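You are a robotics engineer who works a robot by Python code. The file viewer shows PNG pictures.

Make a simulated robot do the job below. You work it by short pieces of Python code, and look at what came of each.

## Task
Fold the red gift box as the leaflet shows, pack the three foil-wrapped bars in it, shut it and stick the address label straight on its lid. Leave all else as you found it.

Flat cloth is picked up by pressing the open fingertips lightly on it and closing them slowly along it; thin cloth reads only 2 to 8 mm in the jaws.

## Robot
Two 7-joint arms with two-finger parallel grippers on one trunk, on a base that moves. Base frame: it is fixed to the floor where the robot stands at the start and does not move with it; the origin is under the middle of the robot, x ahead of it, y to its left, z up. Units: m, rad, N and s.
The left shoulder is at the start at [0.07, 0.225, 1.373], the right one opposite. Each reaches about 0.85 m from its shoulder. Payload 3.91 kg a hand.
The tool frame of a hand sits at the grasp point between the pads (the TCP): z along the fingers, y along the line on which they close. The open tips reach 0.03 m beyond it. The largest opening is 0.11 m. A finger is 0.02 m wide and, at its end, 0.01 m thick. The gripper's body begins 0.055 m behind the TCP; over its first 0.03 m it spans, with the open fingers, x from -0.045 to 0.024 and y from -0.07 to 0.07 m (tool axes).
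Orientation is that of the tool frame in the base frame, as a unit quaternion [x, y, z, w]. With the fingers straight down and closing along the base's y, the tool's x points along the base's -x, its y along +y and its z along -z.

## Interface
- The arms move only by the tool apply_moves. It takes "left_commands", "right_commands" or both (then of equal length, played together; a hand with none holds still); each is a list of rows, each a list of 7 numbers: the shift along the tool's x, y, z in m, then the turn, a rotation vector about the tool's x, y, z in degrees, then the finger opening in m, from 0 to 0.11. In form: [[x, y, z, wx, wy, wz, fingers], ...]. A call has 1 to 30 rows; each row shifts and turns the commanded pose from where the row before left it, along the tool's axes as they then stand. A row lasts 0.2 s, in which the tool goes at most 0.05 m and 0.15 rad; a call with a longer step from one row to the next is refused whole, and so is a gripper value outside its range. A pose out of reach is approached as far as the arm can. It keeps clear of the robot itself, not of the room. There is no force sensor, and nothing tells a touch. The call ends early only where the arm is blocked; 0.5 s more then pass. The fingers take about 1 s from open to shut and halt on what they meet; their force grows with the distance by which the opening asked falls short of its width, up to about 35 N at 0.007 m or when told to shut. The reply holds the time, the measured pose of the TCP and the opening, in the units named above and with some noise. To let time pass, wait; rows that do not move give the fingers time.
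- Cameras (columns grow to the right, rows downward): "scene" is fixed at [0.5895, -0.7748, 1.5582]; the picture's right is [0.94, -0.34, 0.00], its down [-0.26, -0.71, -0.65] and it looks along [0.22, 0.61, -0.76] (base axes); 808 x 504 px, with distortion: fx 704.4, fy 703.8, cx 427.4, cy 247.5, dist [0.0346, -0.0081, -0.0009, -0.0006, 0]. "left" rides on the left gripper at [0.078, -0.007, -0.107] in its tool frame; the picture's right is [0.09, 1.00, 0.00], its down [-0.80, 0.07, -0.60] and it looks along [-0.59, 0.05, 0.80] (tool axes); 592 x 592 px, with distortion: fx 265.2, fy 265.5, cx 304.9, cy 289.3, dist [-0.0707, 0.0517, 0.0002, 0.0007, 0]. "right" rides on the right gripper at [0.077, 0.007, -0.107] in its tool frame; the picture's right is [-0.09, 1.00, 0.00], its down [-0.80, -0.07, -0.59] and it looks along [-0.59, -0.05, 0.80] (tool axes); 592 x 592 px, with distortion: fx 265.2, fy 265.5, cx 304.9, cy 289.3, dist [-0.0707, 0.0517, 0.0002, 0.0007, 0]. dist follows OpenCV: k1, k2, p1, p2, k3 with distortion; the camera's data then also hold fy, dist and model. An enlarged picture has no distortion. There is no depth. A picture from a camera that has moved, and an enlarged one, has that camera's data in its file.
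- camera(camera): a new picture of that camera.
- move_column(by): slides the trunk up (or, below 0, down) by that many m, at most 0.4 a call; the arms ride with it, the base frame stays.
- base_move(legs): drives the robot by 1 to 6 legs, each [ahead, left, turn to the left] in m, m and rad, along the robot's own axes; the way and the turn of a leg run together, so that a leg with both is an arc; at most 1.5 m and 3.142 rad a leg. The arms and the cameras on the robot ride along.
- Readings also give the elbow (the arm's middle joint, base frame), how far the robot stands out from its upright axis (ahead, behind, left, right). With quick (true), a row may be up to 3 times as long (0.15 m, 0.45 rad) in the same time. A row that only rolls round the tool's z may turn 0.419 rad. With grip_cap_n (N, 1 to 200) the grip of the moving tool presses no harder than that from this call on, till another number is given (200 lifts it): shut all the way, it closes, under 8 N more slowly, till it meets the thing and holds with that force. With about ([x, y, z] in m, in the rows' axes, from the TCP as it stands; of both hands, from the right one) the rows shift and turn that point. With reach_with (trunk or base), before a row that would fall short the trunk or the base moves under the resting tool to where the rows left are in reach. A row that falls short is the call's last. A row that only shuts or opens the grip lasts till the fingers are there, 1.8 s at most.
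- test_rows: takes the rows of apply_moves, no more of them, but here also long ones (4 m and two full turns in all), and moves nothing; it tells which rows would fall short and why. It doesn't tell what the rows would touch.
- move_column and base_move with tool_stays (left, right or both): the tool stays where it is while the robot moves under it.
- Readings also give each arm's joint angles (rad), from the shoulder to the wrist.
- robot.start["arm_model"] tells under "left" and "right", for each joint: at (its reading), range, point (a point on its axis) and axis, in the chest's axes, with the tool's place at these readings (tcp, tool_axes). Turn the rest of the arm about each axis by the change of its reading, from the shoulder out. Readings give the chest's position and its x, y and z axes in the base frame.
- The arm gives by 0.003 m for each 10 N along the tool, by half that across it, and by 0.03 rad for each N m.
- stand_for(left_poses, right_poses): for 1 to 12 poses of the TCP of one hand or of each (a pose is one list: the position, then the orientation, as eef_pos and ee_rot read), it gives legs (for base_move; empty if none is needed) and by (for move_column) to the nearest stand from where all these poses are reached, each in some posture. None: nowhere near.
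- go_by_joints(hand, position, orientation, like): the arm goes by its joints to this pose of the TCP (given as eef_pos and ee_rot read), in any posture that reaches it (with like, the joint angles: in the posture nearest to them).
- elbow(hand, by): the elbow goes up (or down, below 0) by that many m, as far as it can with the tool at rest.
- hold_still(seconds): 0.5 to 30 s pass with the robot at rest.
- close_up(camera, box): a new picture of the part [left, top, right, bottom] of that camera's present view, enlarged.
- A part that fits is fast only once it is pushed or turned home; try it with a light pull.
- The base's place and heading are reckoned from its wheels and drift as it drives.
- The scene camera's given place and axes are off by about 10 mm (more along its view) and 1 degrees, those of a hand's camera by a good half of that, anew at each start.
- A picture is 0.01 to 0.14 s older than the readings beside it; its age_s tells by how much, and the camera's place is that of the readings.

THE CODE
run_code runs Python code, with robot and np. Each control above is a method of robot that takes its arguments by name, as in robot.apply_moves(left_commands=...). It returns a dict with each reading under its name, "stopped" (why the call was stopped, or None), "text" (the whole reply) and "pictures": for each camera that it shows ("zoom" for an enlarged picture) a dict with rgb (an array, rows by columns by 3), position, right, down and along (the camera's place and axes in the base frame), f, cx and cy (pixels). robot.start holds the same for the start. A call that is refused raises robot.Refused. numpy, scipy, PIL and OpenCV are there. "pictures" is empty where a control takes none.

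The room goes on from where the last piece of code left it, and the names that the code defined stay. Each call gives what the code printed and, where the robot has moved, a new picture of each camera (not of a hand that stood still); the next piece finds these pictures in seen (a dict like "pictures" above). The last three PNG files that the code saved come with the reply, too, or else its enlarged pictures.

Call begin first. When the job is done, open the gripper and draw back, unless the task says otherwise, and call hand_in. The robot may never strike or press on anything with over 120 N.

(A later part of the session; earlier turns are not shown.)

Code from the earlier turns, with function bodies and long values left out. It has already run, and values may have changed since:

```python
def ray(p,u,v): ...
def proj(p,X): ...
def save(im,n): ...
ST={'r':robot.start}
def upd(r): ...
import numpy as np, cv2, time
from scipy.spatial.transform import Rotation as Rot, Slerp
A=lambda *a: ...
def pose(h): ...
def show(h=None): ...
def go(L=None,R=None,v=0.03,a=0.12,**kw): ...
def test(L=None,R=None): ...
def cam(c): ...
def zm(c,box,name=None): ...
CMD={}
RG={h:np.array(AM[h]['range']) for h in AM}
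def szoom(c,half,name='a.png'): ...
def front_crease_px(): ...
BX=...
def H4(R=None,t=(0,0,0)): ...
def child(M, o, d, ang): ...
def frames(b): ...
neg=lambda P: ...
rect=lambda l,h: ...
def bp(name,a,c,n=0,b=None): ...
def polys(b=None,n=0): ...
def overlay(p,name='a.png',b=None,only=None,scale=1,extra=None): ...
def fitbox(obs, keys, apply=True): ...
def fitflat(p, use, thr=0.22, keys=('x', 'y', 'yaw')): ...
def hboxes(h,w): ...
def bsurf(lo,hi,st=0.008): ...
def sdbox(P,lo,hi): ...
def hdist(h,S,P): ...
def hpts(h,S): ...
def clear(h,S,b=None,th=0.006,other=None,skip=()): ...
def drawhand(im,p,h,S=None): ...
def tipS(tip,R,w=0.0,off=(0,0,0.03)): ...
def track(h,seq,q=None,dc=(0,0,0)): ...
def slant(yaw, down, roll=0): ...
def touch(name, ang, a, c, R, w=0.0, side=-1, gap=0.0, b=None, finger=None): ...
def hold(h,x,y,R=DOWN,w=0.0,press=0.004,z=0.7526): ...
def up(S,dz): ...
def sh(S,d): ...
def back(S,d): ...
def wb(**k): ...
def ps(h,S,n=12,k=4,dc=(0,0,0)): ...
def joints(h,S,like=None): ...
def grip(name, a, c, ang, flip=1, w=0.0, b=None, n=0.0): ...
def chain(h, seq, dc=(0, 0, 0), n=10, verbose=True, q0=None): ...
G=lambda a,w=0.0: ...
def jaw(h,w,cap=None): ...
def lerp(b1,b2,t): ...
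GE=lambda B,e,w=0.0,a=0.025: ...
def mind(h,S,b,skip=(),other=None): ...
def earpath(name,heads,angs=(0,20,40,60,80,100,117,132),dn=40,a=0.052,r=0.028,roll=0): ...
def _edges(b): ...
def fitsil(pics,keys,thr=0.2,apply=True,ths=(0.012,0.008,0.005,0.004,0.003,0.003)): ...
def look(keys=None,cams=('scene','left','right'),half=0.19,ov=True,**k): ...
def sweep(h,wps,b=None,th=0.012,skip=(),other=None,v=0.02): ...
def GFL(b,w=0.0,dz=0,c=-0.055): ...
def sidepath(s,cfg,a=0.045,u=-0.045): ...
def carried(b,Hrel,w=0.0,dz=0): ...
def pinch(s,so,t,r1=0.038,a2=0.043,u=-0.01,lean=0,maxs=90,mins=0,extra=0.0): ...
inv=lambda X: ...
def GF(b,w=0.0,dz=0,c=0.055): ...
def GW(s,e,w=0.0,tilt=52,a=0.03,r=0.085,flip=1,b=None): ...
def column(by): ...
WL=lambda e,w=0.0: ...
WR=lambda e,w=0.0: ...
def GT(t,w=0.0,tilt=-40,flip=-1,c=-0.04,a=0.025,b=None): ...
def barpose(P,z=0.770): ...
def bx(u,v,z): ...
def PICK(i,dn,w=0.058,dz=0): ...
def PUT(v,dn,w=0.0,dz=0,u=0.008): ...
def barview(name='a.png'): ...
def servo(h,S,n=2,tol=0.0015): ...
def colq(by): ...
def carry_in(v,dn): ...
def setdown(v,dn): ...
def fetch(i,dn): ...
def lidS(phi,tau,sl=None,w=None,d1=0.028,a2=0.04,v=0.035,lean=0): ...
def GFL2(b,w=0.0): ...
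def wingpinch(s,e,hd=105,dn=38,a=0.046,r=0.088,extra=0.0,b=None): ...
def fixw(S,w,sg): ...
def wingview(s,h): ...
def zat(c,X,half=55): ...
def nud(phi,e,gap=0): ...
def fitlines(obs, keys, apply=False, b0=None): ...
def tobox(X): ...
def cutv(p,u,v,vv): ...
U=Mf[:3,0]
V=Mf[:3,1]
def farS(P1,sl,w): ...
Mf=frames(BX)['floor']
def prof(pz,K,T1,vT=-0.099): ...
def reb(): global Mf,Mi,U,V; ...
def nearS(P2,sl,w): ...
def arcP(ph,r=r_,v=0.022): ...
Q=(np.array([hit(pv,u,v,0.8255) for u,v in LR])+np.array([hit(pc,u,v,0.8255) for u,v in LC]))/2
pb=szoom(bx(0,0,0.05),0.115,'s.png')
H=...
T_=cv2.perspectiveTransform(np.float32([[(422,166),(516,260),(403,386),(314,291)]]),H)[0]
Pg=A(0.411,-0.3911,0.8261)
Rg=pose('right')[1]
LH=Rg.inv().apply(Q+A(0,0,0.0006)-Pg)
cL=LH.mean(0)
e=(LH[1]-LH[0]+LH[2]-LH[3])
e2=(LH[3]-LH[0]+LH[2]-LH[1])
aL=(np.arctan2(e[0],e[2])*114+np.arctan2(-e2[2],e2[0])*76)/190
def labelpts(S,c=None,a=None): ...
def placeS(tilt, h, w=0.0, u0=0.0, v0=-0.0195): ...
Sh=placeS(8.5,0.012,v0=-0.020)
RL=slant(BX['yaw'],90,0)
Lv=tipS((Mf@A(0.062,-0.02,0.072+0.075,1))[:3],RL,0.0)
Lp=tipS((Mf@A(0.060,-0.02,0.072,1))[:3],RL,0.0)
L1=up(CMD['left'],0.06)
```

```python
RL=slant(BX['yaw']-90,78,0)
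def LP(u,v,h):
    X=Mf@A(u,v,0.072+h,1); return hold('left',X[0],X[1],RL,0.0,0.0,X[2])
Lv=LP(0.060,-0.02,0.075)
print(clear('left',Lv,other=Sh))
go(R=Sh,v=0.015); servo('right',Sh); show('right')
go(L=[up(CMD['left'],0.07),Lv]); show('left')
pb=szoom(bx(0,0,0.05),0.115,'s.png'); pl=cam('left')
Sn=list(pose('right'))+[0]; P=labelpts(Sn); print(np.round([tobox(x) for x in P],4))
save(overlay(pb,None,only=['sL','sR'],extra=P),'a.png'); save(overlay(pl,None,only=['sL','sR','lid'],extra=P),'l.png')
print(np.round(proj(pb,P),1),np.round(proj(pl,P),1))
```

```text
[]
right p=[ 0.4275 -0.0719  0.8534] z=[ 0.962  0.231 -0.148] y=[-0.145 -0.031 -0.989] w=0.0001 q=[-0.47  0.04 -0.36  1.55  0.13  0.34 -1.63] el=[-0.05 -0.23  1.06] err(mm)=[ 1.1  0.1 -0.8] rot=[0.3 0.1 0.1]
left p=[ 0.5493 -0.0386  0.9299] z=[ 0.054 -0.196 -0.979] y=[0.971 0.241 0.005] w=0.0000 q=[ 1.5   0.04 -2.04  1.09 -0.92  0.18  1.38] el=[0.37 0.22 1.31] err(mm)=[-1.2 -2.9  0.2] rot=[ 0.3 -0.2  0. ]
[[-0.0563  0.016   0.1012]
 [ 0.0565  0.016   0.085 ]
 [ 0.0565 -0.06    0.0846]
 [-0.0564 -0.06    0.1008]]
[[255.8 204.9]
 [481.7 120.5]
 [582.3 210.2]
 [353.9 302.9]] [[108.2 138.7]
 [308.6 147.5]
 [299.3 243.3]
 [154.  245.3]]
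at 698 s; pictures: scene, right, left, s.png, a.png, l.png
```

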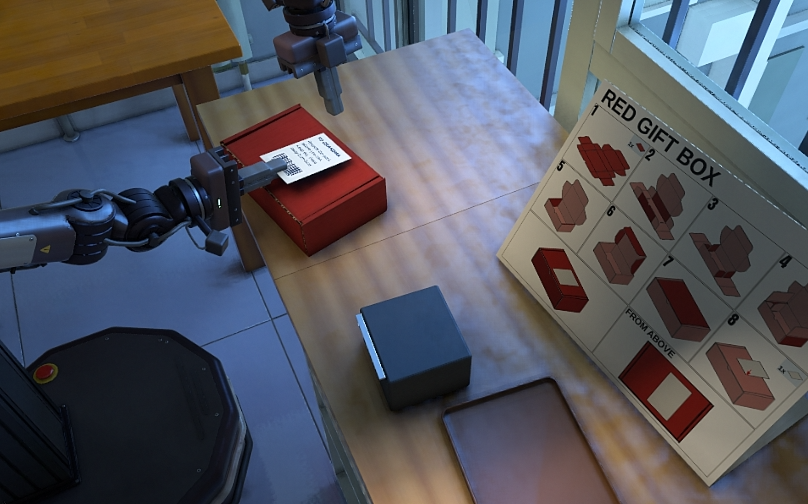

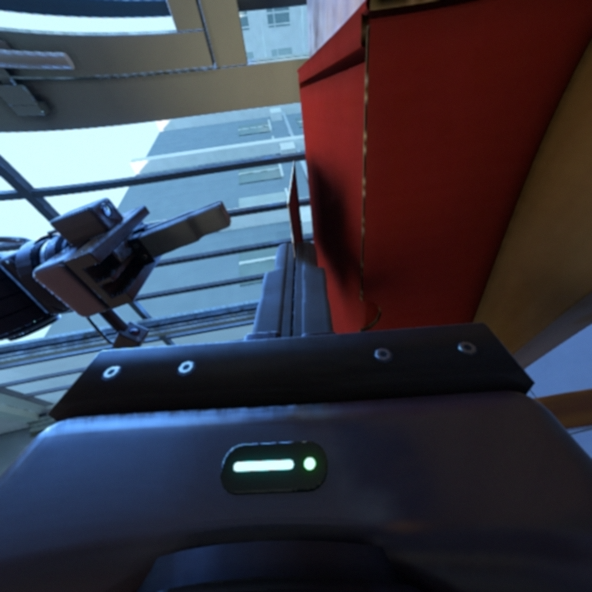

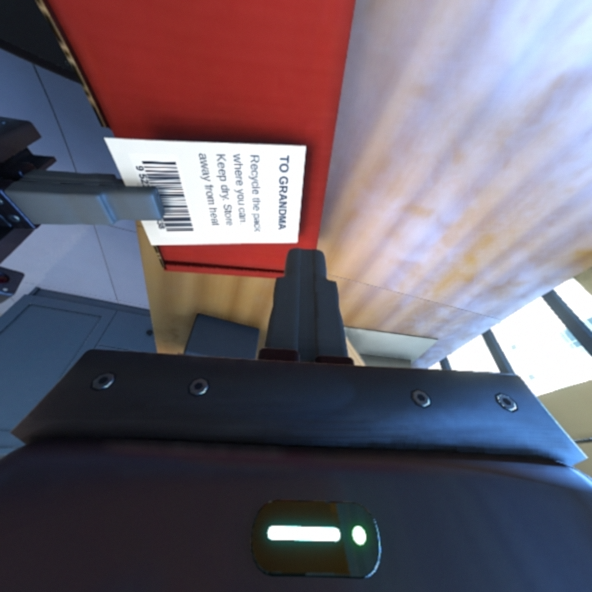

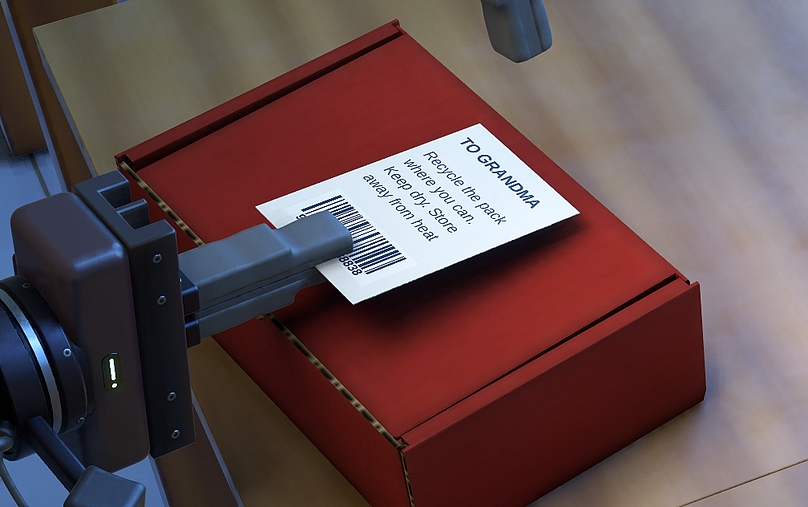

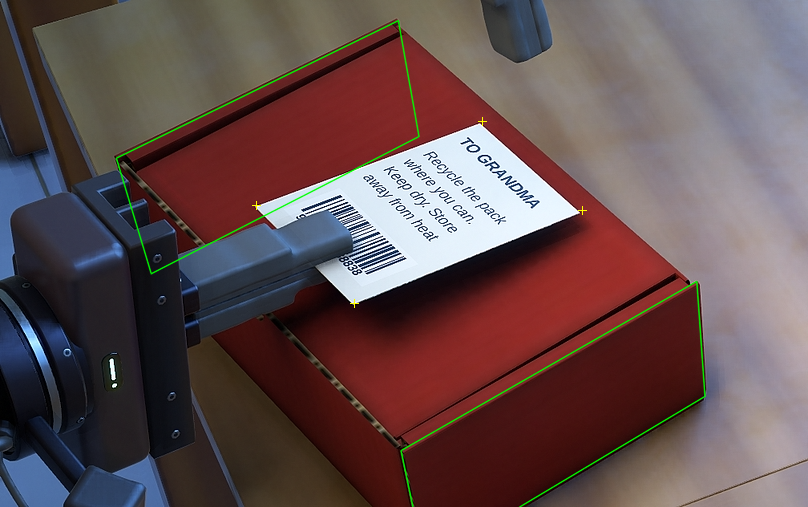

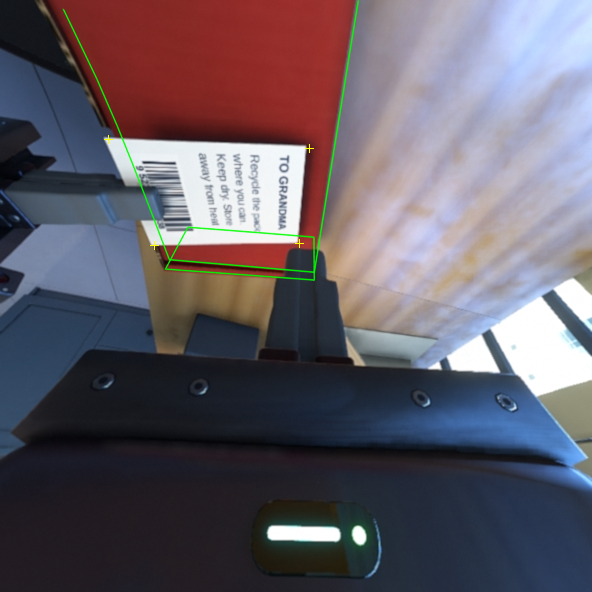

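```python
from scipy.ndimage import map_coordinates
def edgefit(p,a,b,ch=lambda im:im[...,1].astype(float),w=5,t=((0.06,0.94),),n=40):
    g=ch(p['rgb']); a=np.array(a,float); b=np.array(b,float); d=(b-a)/np.linalg.norm(b-a); N=A(-d[1],d[0]); pts=[]
    s=np.arange(-w,w+0.01,0.25)
    for t0,t1 in t:
        for tt in np.linspace(t0,t1,n):
            c=a+(b-a)*tt; X=c+s[:,None]*N; f=map_coordinates(g,[X[:,1],X[:,0]],order=1); df=np.abs(np.gradient(f))**2
            k=df.argmax(); lo,hi=max(0,k-6),k+7; pts.append(c+N*(df[lo:hi]@s[lo:hi])/df[lo:hi].sum())
    return np.array(pts)
def onplane(p,uv,X0,Nn):
    out=[]
    for u,v in uv:
        o,d=ray(p,u,v); out.append(tobox(o+d*((X0-o)@Nn)/(d@Nn)))
    return np.array(out)
def lin(P,ax):
    # ax=0: edge along u -> v=f(u)
    x,y=P[:,ax],P[:,1-ax]; ok=np.ones(len(x),bool)
    for i in range(4):
        c=np.polyfit(x[ok],y[ok],1); r=y-np.polyval(c,x); ok=np.abs(r)<max(2*r[ok].std(),1e-4)
    return round(np.polyval(c,x.mean())*1000,1),round(np.degrees(np.arctan(c[0]))*(1 if ax==0 else -1),2),round(r[ok].std()*1000,2)
def labmeas(p,C,X0,Nn,near=((0.05,0.22),(0.8,0.95)),far=((0.06,0.94),)):
    for nm,i,j,ax,t in (('left',0,1,0,((0.06,0.94),)),('far',1,2,1,far),('right',3,2,0,((0.06,0.94),)),('near',0,3,1,near)):
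        print(nm,lin(onplane(p,edgefit(p,C[i],C[j],t=t),X0,Nn),ax),end='; ')
    print()
Nn=Sn[1].apply([0,1,0])
labmeas(pb,[(256,206),(480,123),(579,213),(353,304.5)],P.mean(0),Nn)
labmeas(pl,[(104.5,137.5),(306,145.5),(298,242),(152,245)],P.mean(0),Nn,near=((0.03,0.25),))
Z=A(0,0,1); Xl=(Mf@A(0,0,0.0718,1))[:3]
print('lid back edge scene',lin(onplane(pb,edgefit(pb,(408,33),(678,271),t=((0.02,0.2),(0.72,0.98))),Xl,Z),1))
print('lid back edge left',lin(onplane(pl,edgefit(pl,(355,5),(318,245)),Xl,Z),1))
print('left wall outer edge scene',lin(onplane(pb,edgefit(pb,(115,156),(396,19)),(Mf@A(0,0,0.072,1))[:3],Z),0))
for (a,b) in zip([(256,206),(480,123),(579,213),(353,304.5)],[(104.5,137.5),(306,145.5),(298,242),(152,245)]):
    o1,d1=ray(pb,*a); o2,d2=ray(pl,*b); t=np.linalg.lstsq(np.c_[d1,-d2],o2-o1,rcond=None)[0]; print(np.round(tobox(o1+d1*t[0]),4),np.round(tobox(o2+d2*t[1]),4))
```

```text
left (np.float64(15.4), np.float64(-0.23), np.float64(0.07)); far (np.float64(54.7), np.float64(-0.05), np.float64(0.02)); right (np.float64(-60.4), np.float64(-0.14), np.float64(0.04)); near (np.float64(-57.3), np.float64(-0.01), np.float64(0.03)); 
left (np.float64(17.1), np.float64(0.2), np.float64(0.04)); far (np.float64(54.7), np.float64(-0.02), np.float64(0.08)); right (np.float64(-59.4), np.float64(0.32), np.float64(0.12)); near (np.float64(-58.5), np.float64(-0.03), np.float64(0.02)); 
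lid back edge scene (np.float64(72.8), np.float64(-0.02), np.float64(0.03))
lid back edge left (np.float64(72.4), np.float64(0.0), np.float64(0.06))
left wall outer edge scene (np.float64(116.2), np.float64(-0.1), np.float64(0.08))
[-0.0565  0.0156  0.1011] [-0.0578  0.0166  0.1016]
[0.0556 0.0163 0.0839] [0.0548 0.0166 0.0838]
[ 0.0549 -0.0594  0.0835] [ 0.0553 -0.0595  0.0836]
[-0.0571 -0.0603  0.1007] [-0.0579 -0.0598  0.1008]
at 698 s; pictures: none, as the robot has not moved
```

```python
cL[2]-=0.0015
Sh=placeS(8.5,0.0045,v0=-0.020)
go(R=Sh,L=LP(0.060,-0.02,0.035),v=0.01); servo('right',Sh); show('right')
def meas(droop=0.0):
    pb=szoom(bx(0,0,0.05),0.115,'s.png')
    Sn=list(pose('right'))+[0]; P=labelpts(Sn); P[[1,2],2]-=0.0012
    print(np.round([tobox(x) for x in P],4).tolist())
    Nn=np.cross(P[1]-P[0],P[3]-P[0]); Nn/=np.linalg.norm(Nn)
    labmeas(pb,proj(pb,P),P.mean(0),Nn,far=((0.5,0.94),))
    return pb
pb=meas()
```

```text
right p=[ 0.4272 -0.0728  0.846 ] z=[ 0.962  0.23  -0.145] y=[-0.142 -0.03  -0.989] w=0.0001 q=[-0.45  0.04 -0.35  1.52  0.13  0.36 -1.63] el=[-0.04 -0.23  1.06] err(mm)=[-0.6 -1.1 -0.4] rot=[ 0.4 -0.1  0. ]
[[-0.0566, 0.0171, 0.0932], [0.0562, 0.0173, 0.0754], [0.0562, -0.0587, 0.075], [-0.0566, -0.0589, 0.0927]]
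left (np.float64(16.9), np.float64(0.6), np.float64(0.07)); far (np.float64(57.3), np.float64(-0.09), np.float64(0.03)); right (np.float64(-59.0), np.float64(0.59), np.float64(0.05)); near (np.float64(-55.6), np.float64(0.03), np.float64(0.04));
at 700 s; pictures: scene, right, left, s.png
```

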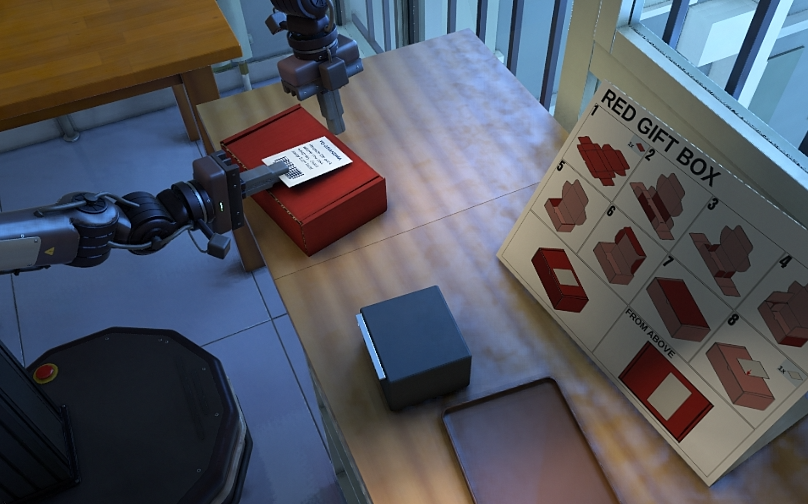

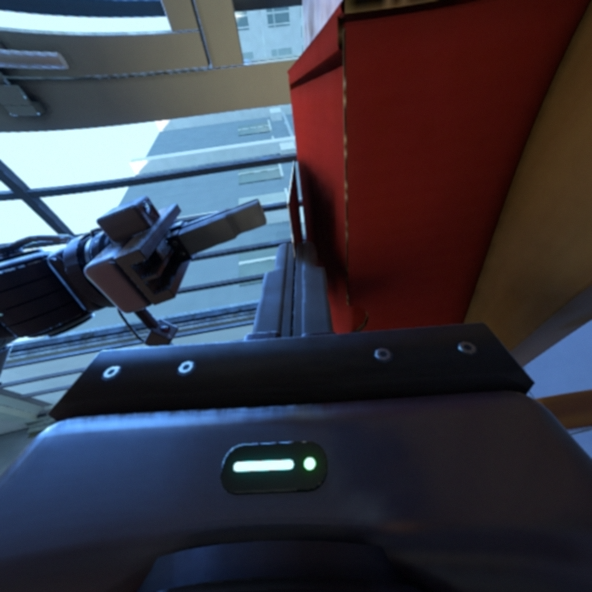

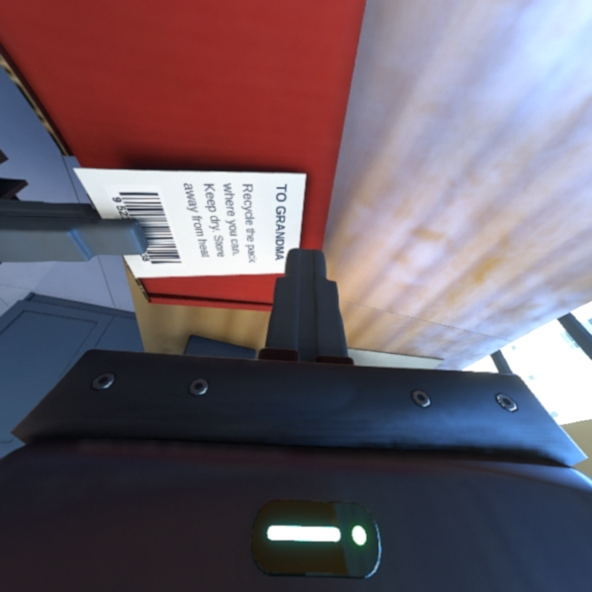

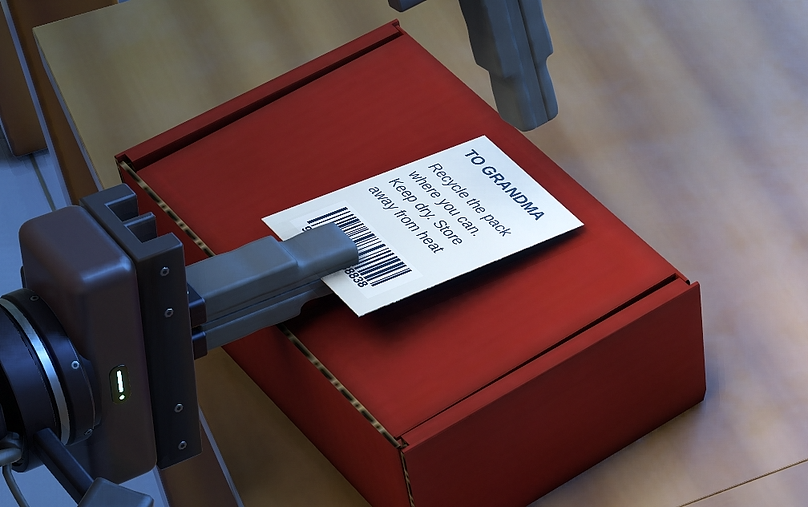

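```python
go(R=sh(CMD['right'],V*0.001+A(0,0,-0.0035)),v=0.002); show('right')
Lq=LP(0.059,-0.02,0.010); go(L=Lq,v=0.01); servo('left',Lq); show('left')
pb=meas()
pr=zm('right',[240,120,380,320],None); save(np.uint8(np.clip((pr['rgb']/255.)**0.7*255,0,255)),'r.png')
```

```text
right p=[ 0.4273 -0.0717  0.8429] z=[ 0.962  0.23  -0.145] y=[-0.142 -0.03  -0.989] w=0.0001 q=[-0.44  0.04 -0.36  1.5   0.13  0.37 -1.63] el=[-0.04 -0.23  1.06] err(mm)=[-0.3 -1.  -0. ] rot=[ 0.4 -0.1  0. ]
left p=[ 0.5472 -0.0369  0.8634] z=[ 0.052 -0.195 -0.979] y=[0.97  0.244 0.003] w=0.0000 q=[ 1.36 -0.03 -2.09  0.91 -0.83  0.18  1.3 ] el=[0.36 0.2  1.27] err(mm)=[-2.3 -1.  -1.3] rot=[ 0.4 -0.1  0.2]
[[-0.0563, 0.0181, 0.0899], [0.0565, 0.018, 0.0724], [0.0564, -0.058, 0.072], [-0.0564, -0.0579, 0.0895]]
left (np.float64(18.0), np.float64(0.46), np.float64(0.08)); far (np.float64(58.1), np.float64(0.11), np.float64(0.02)); right (np.float64(-58.0), np.float64(0.47), np.float64(0.06)); near (np.float64(-54.7), np.float64(0.05), np.float64(0.04));
at 704 s; pictures: scene, right, left, s.png, r.png
```

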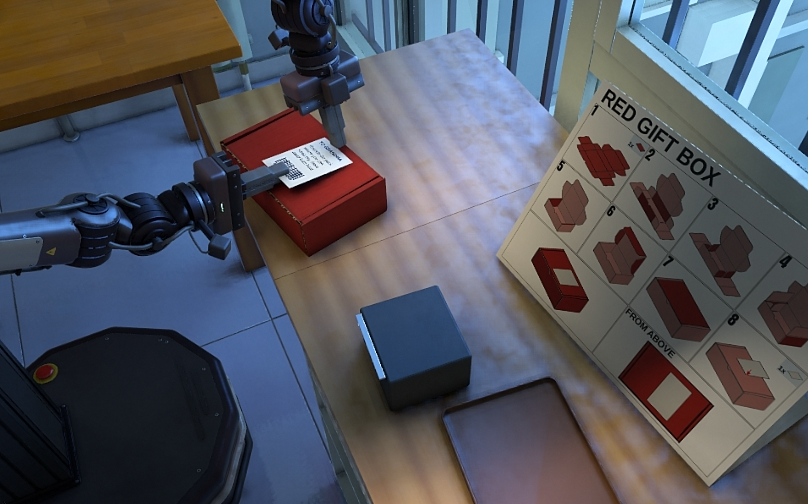

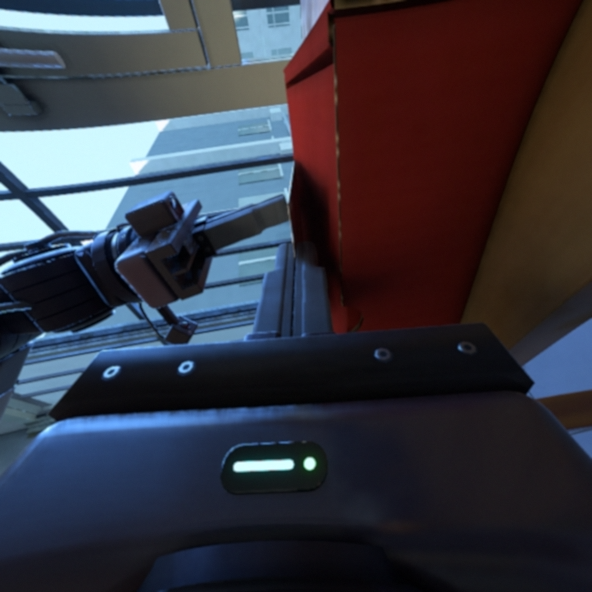

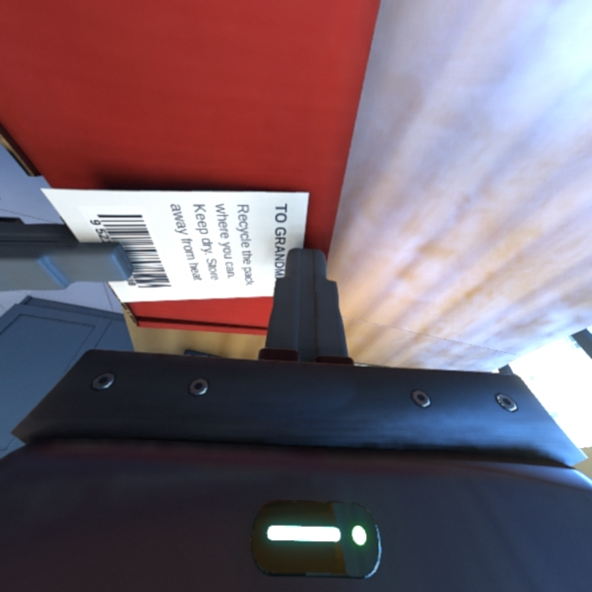

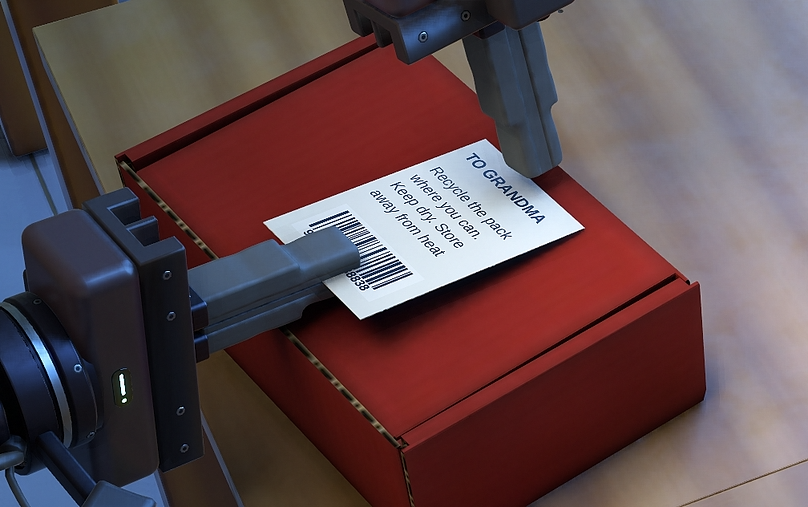

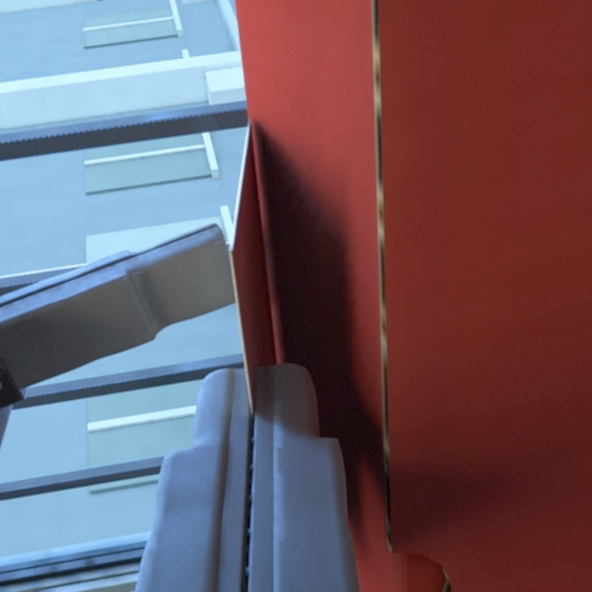

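```python
go(R=sh(CMD['right'],-U*0.0005+A(0,0,-0.0018)),v=0.002); show('right')
go(L=sh(CMD['left'],U*0.001+A(0,0,-0.0065)),v=0.002); show('left')
go(L=up(CMD['left'],-0.003),v=0.001); show('left'); show('right')
S=list(pose('left'))+[0]; print('left tip low',np.round(min([tobox(S[0]+S[1].apply([x,y,0.03])) for x in (-.01,.01) for y in (-.01,.01)],key=lambda t:t[2]),4))
pb=meas()
pr=zm('right',[240,120,380,320],None); save(np.uint8(np.clip((pr['rgb']/255.)**0.7*255,0,255)),'r.png')
```

```text
right p=[ 0.4284 -0.0708  0.8409] z=[ 0.963  0.228 -0.143] y=[-0.14  -0.029 -0.99 ] w=0.0001 q=[-0.44  0.03 -0.36  1.49  0.13  0.38 -1.63] el=[-0.04 -0.23  1.06] err(mm)=[ 1.3  0.1 -0.2] rot=[ 0.4 -0.2 -0.1]
left p=[ 0.5497 -0.0359  0.8572] z=[ 0.052 -0.195 -0.979] y=[0.971 0.241 0.004] w=0.0000 q=[ 1.34 -0.04 -2.09  0.87 -0.83  0.18  1.29] el=[0.36 0.19 1.26] err(mm)=[-0.8 -0.1 -1. ] rot=[ 0.4 -0.1  0. ]
left p=[ 0.5501 -0.0372  0.8558] z=[ 0.055 -0.195 -0.979] y=[0.97  0.244 0.006] w=0.0000 q=[ 1.33 -0.05 -2.09  0.86 -0.82  0.18  1.29] el=[0.36 0.19 1.26] err(mm)=[-0.3 -1.5  0.6] rot=[ 0.4 -0.3  0.2]
right p=[ 0.4284 -0.0708  0.8407] z=[ 0.963  0.229 -0.142] y=[-0.139 -0.03  -0.99 ] w=0.0001 q=[-0.44  0.03 -0.36  1.49  0.13  0.38 -1.63] el=[-0.04 -0.23  1.06] err(mm)=[ 1.3  0.1 -0.4] rot=[ 0.3 -0.3  0. ]
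left tip low [ 0.0495 -0.0115  0.073 ]
[[-0.055, 0.0188, 0.0878], [0.0579, 0.0188, 0.0704], [0.0579, -0.0572, 0.0701], [-0.0549, -0.0572, 0.0875]]
left (np.float64(18.7), np.float64(0.65), np.float64(0.08)); far (np.float64(58.7), np.float64(0.13), np.float64(0.01)); right (np.float64(-57.1), np.float64(0.67), np.float64(0.07)); near (np.float64(-54.6), np.float64(0.07), np.float64(0.04));
at 707 s; pictures: scene, left, s.png, r.png
```

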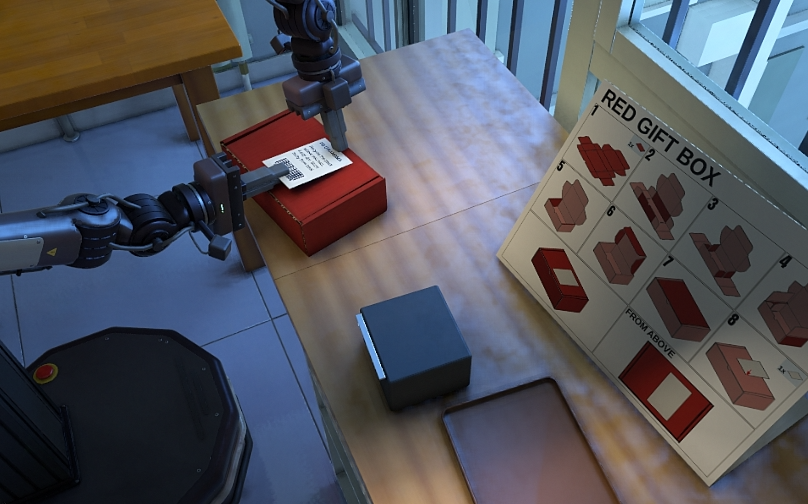

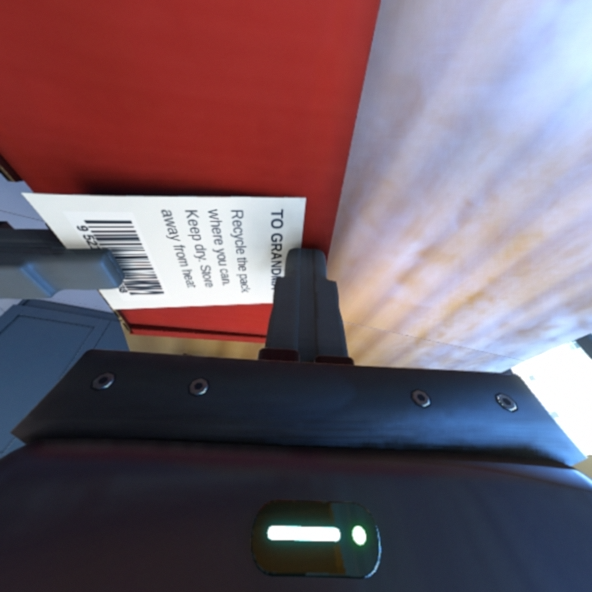

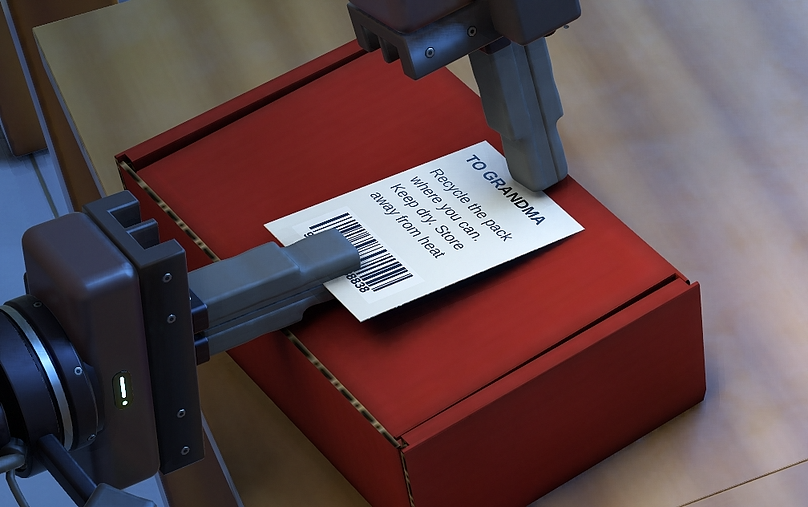

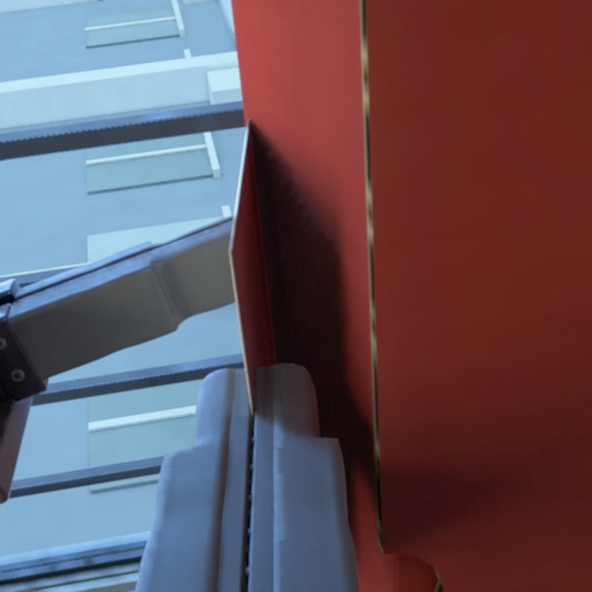

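```python
go(L=up(CMD['left'],-0.001),v=0.001); show('left')
C=CMD['right']
go(R=(C[0]+A(0,0,0.0015),C[1],0.005)); upd(robot.hold_still(seconds=0.6)); show('right')
go(R=sh(CMD['right'],-U*0.009),v=0.002); 
pb=szoom(bx(0,0,0.05),0.115,'s.png')
pr=zm('right',[240,120,380,320],None); save(np.uint8(np.clip((pr['rgb']/255.)**0.7*255,0,255)),'r.png')
```

```text
left p=[ 0.5499 -0.0372  0.8554] z=[ 0.055 -0.195 -0.979] y=[0.97  0.244 0.006] w=0.0000 q=[ 1.33 -0.05 -2.09  0.86 -0.82  0.18  1.29] el=[0.36 0.2  1.26] err(mm)=[-0.5 -1.5  1.2] rot=[ 0.4 -0.3  0.2]
right p=[ 0.4267 -0.0714  0.8417] z=[ 0.963  0.227 -0.144] y=[-0.141 -0.03  -0.99 ] w=0.0040 q=[-0.44  0.03 -0.36  1.49  0.13  0.37 -1.63] el=[-0.04 -0.23  1.06] err(mm)=[-0.4 -0.5 -0.9] rot=[ 0.3 -0.1 -0.1]
at 710 s; pictures: scene, right, s.png, r.png
```

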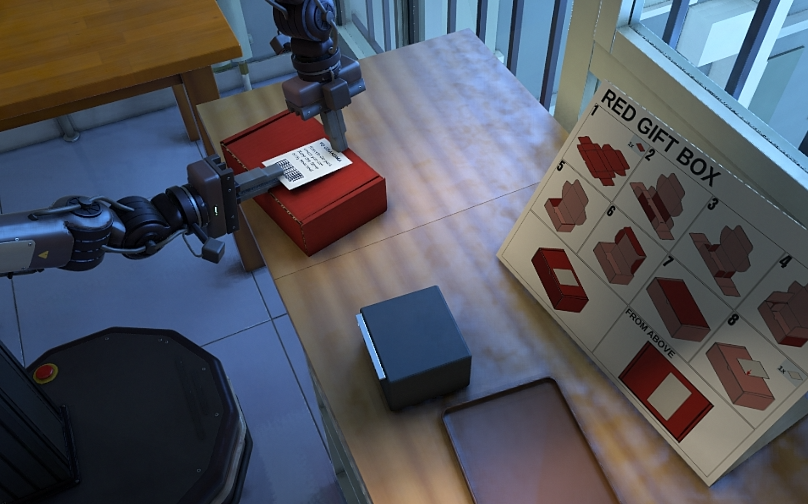

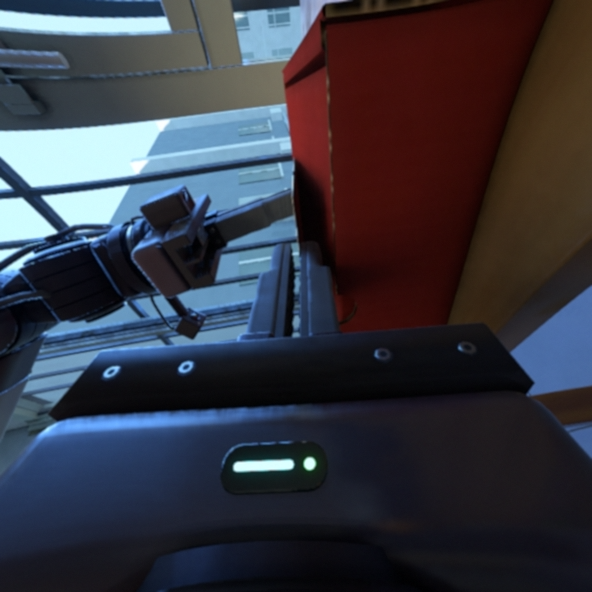

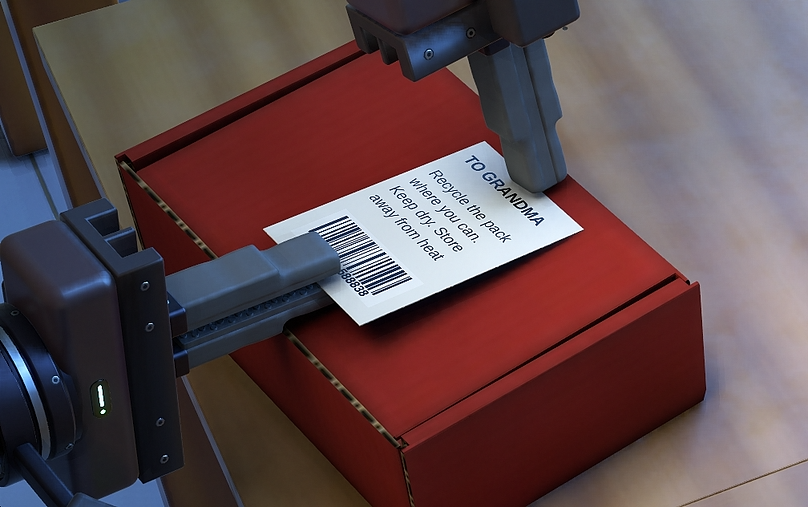

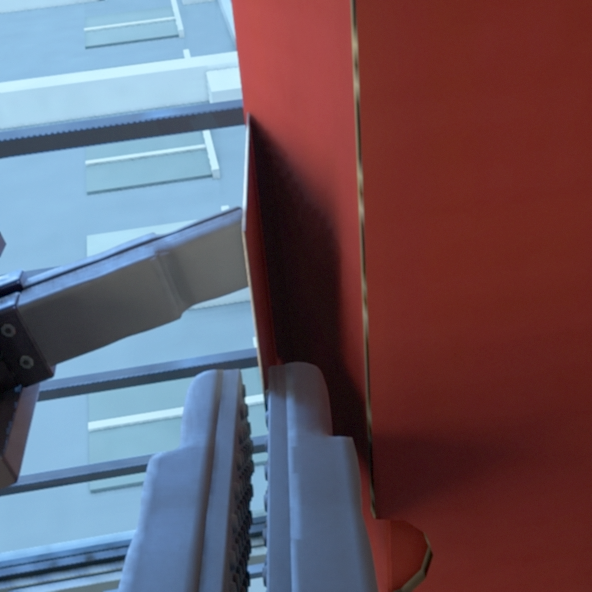

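```python
go(R=sh(CMD['right'],-U*0.014),v=0.002)
go(R=sh(CMD['right'],-U*0.03+A(0,0,0.005)),v=0.01)
pb=szoom(bx(0,0,0.05),0.115,'s.png')
PT=np.array([(Mf@A(u,v,0.0722-0.0012*(0.057-u)/0.057*0.9,1))[:3] for u,v in ((-0.057,0.018),(0.057,0.018),(0.057,-0.058),(-0.057,-0.058))])
Nn=np.cross(PT[1]-PT[0],PT[3]-PT[0]); Nn/=np.linalg.norm(Nn)
labmeas(pb,proj(pb,PT),PT.mean(0),Nn,far=((0.7,0.94),),near=((0.06,0.94),))
save(overlay(pb,None,only=['sL','sR'],extra=PT),'a.png')
pr=zm('right',[240,120,380,320],None); save(np.uint8(np.clip((pr['rgb']/255.)**0.7*255,0,255)),'r.png')
```

```text
left (np.float64(17.3), np.float64(0.37), np.float64(0.07)); far (np.float64(56.8), np.float64(-0.01), np.float64(0.03)); right (np.float64(-58.5), np.float64(0.33), np.float64(0.06)); near (np.float64(-56.9), np.float64(0.06), np.float64(0.04));
at 713 s; pictures: scene, right, s.png, a.png, r.png
```

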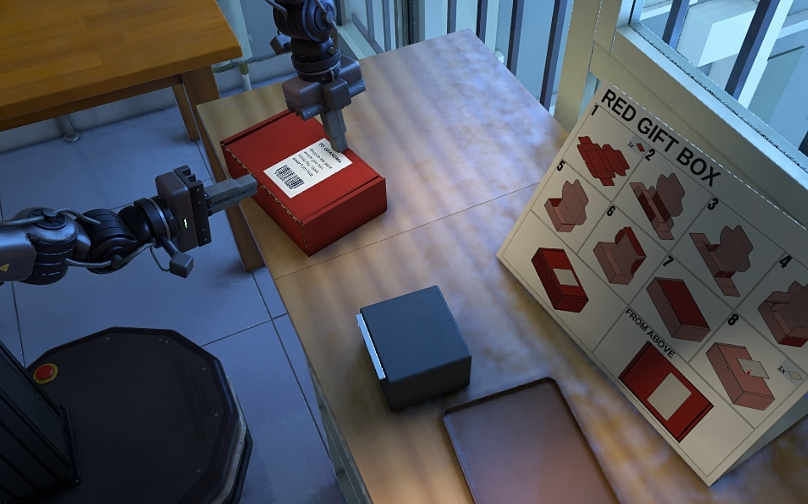

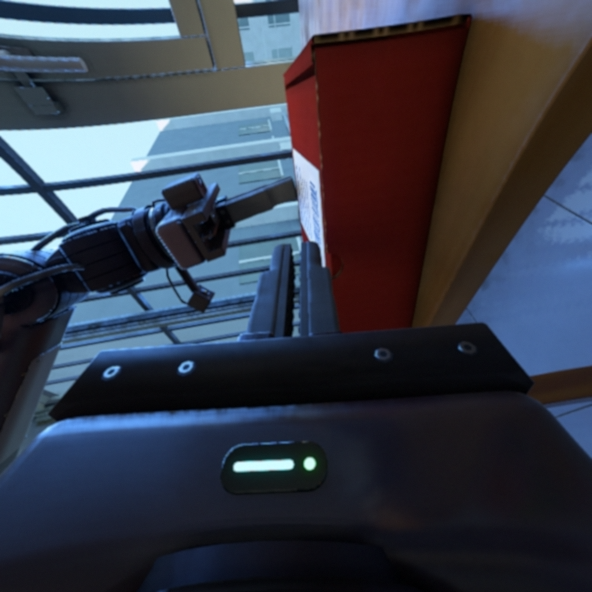

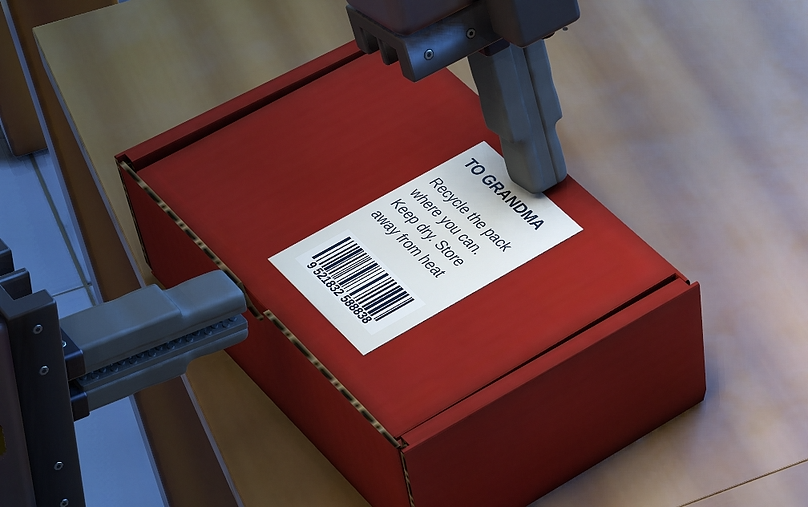

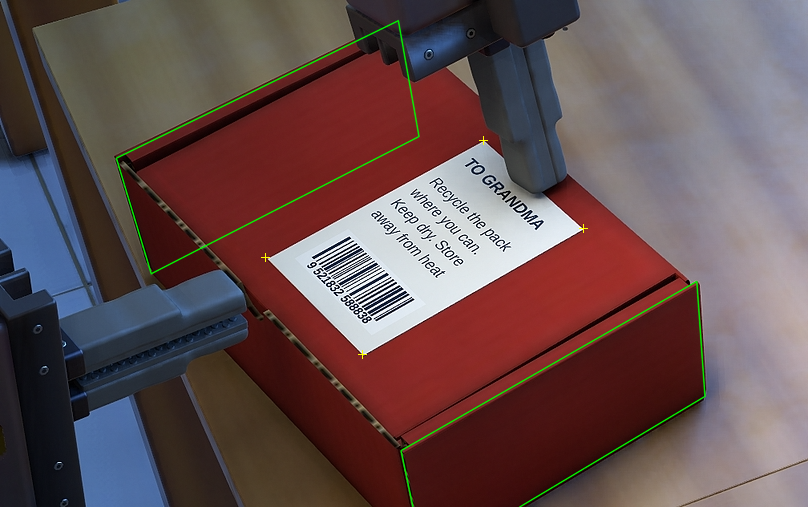

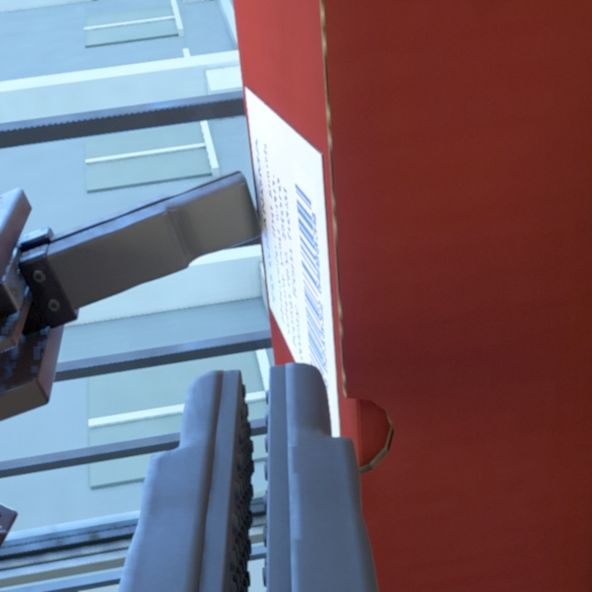

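```python
go(R=sh(CMD['right'],-U*0.015))
def lowtip():
    S=list(pose('left'))+[0]; return np.mean(sorted([tobox(S[0]+S[1].apply([x,y,0.03])) for x in (-.01,.01) for y in (-.01,.01)],key=lambda t:t[2])[:2],0)
def zerr(): return round((pose('left')[0][2]-CMD['left'][0][2])*1000,1)
for i in range(2):
    go(L=up(CMD['left'],-0.0015),v=0.001); print(np.round(lowtip(),4),zerr())
upd(robot.hold_still(seconds=1))
go(L=LP(0.059,-0.02,0.012),v=0.005)
Lq=LP(0.0,-0.028,0.008); go(L=Lq,v=0.02); servo('left',Lq); print('free',np.round(lowtip(),4),zerr())
go(L=up(CMD['left'],-0.006),v=0.003); print(np.round(lowtip(),4),zerr())
for i in range(5):
    go(L=up(CMD['left'],-0.0015),v=0.001); print(np.round(lowtip(),4),zerr())
    if zerr()>2.6: break
upd(robot.hold_still(seconds=1))
pb=szoom(bx(0,0,0.05),0.115,'s.png')
pr=zm('right',[240,120,380,320],None); save(np.uint8(np.clip((pr['rgb']/255.)**0.7*255,0,255)),'r.png')
```

```text
[ 0.0588 -0.0118  0.0718] 1.8
[ 0.0588 -0.0118  0.0717] 3.2
free [ 0.0004 -0.0168  0.0798] -0.2
[ 0.0011 -0.0165  0.0725] -1.5
[ 0.001  -0.0175  0.0716] -0.9
[ 0.001  -0.0175  0.0715] 0.5
[ 0.0016 -0.0172  0.071 ] 1.5
[ 0.0016 -0.0172  0.071 ] 3.0
at 725 s; pictures: scene, right, left, s.png, r.png
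```

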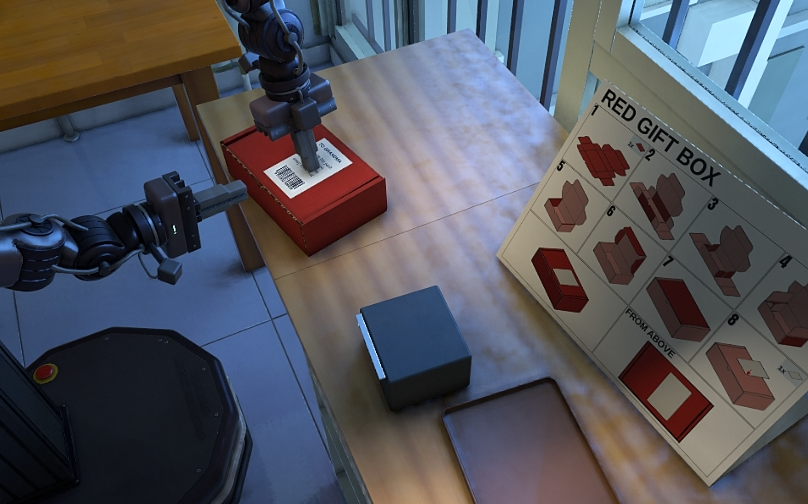

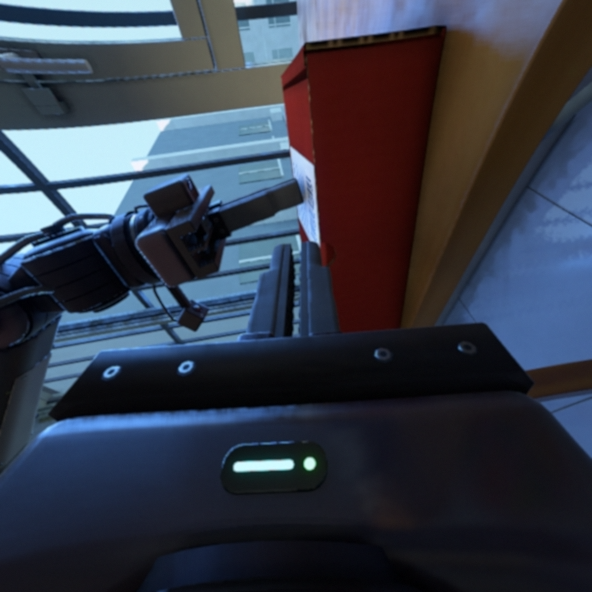

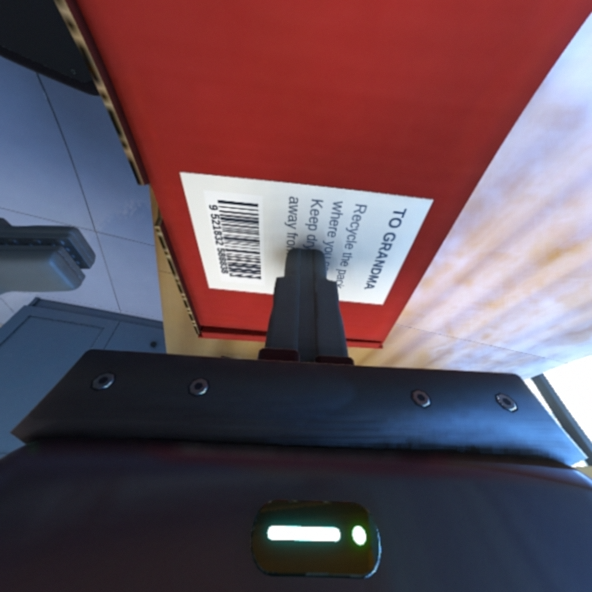

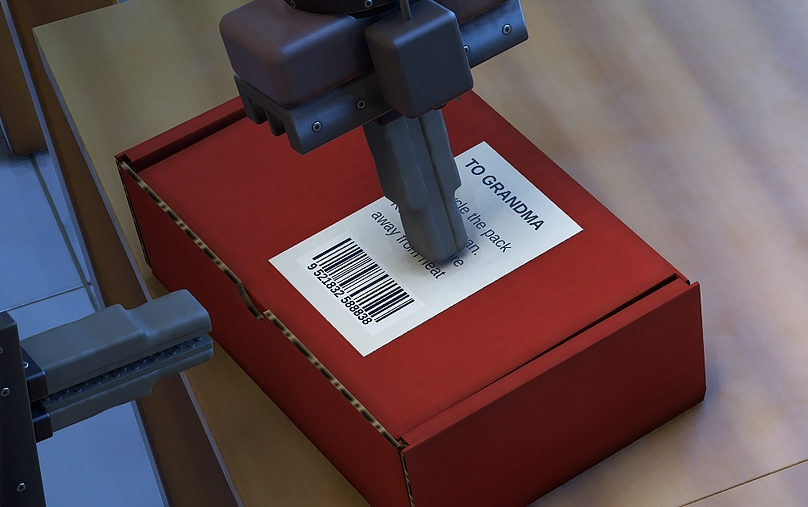

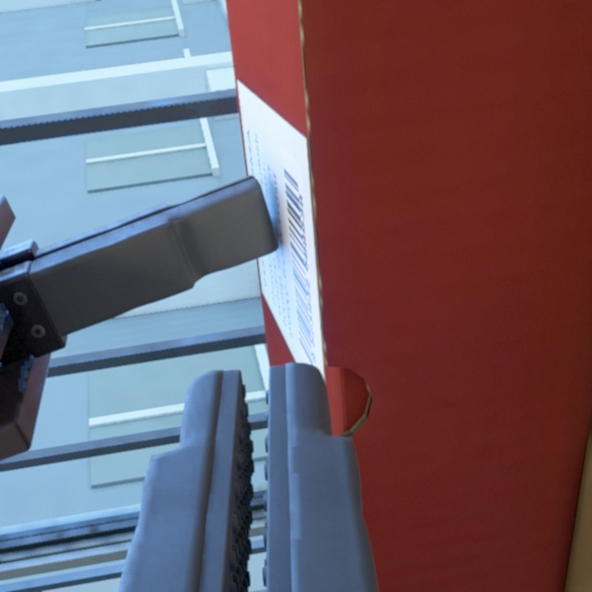

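```python
def presspt(u,v):
    go(L=up(CMD['left'],0.012),v=0.006)
    Lq=LP(u,v-0.0105,0.007); go(L=Lq,v=0.025); servo('left',Lq); e0=zerr()
    go(L=up(CMD['left'],-0.007),v=0.003)
    for i in range(5):
        if zerr()>2.0: break
        go(L=up(CMD['left'],-0.0015),v=0.001)
    upd(robot.hold_still(seconds=0.8)); print((u,v),np.round(lowtip(),4),e0,zerr())
for u,v in [(0.044,0.008),(0.044,-0.048),(0.0,-0.048),(-0.044,-0.048),(-0.044,-0.02),(-0.044,0.008),(0.0,0.008)]:
    presspt(u,v)
go(L=up(CMD['left'],0.012),v=0.006); go(L=LP(0.0,-0.02,0.07))
pb=szoom(bx(0,0,0.05),0.115,'s.png')
labmeas(pb,proj(pb,PT),PT.mean(0),Nn,far=((0.5,0.94),),near=((0.06,0.94),))
pr=zm('right',[240,120,380,320],None); save(np.uint8(np.clip((pr['rgb']/255.)**0.7*255,0,255)),'r.png')
```

```text
(0.044, 0.008) [0.0431 0.0084 0.0714] 0.4 2.4
(0.044, -0.048) [ 0.0442 -0.0471  0.0728] -0.4 2.3
(0.0, -0.048) [ 0.0003 -0.0488  0.0702] -1.1 2.7
(-0.044, -0.048) [-0.0452 -0.0502  0.0692] -0.7 3.2
(-0.044, -0.02) [-0.0437 -0.0206  0.0692] 0.8 3.2
(-0.044, 0.008) [-0.0444  0.0048  0.0758] 0.5 3.8
(0.0, 0.008) [-0.0004  0.0071  0.0754] 1.2 3.4
left (np.float64(16.8), np.float64(0.79), np.float64(0.06)); far (np.float64(56.8), np.float64(-0.04), np.float64(0.02)); right (np.float64(-58.9), np.float64(0.71), np.float64(0.05)); near (np.float64(-57.3), np.float64(-0.05), np.float64(0.03));
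at 774 s; pictures: scene, left, s.png, r.png
```

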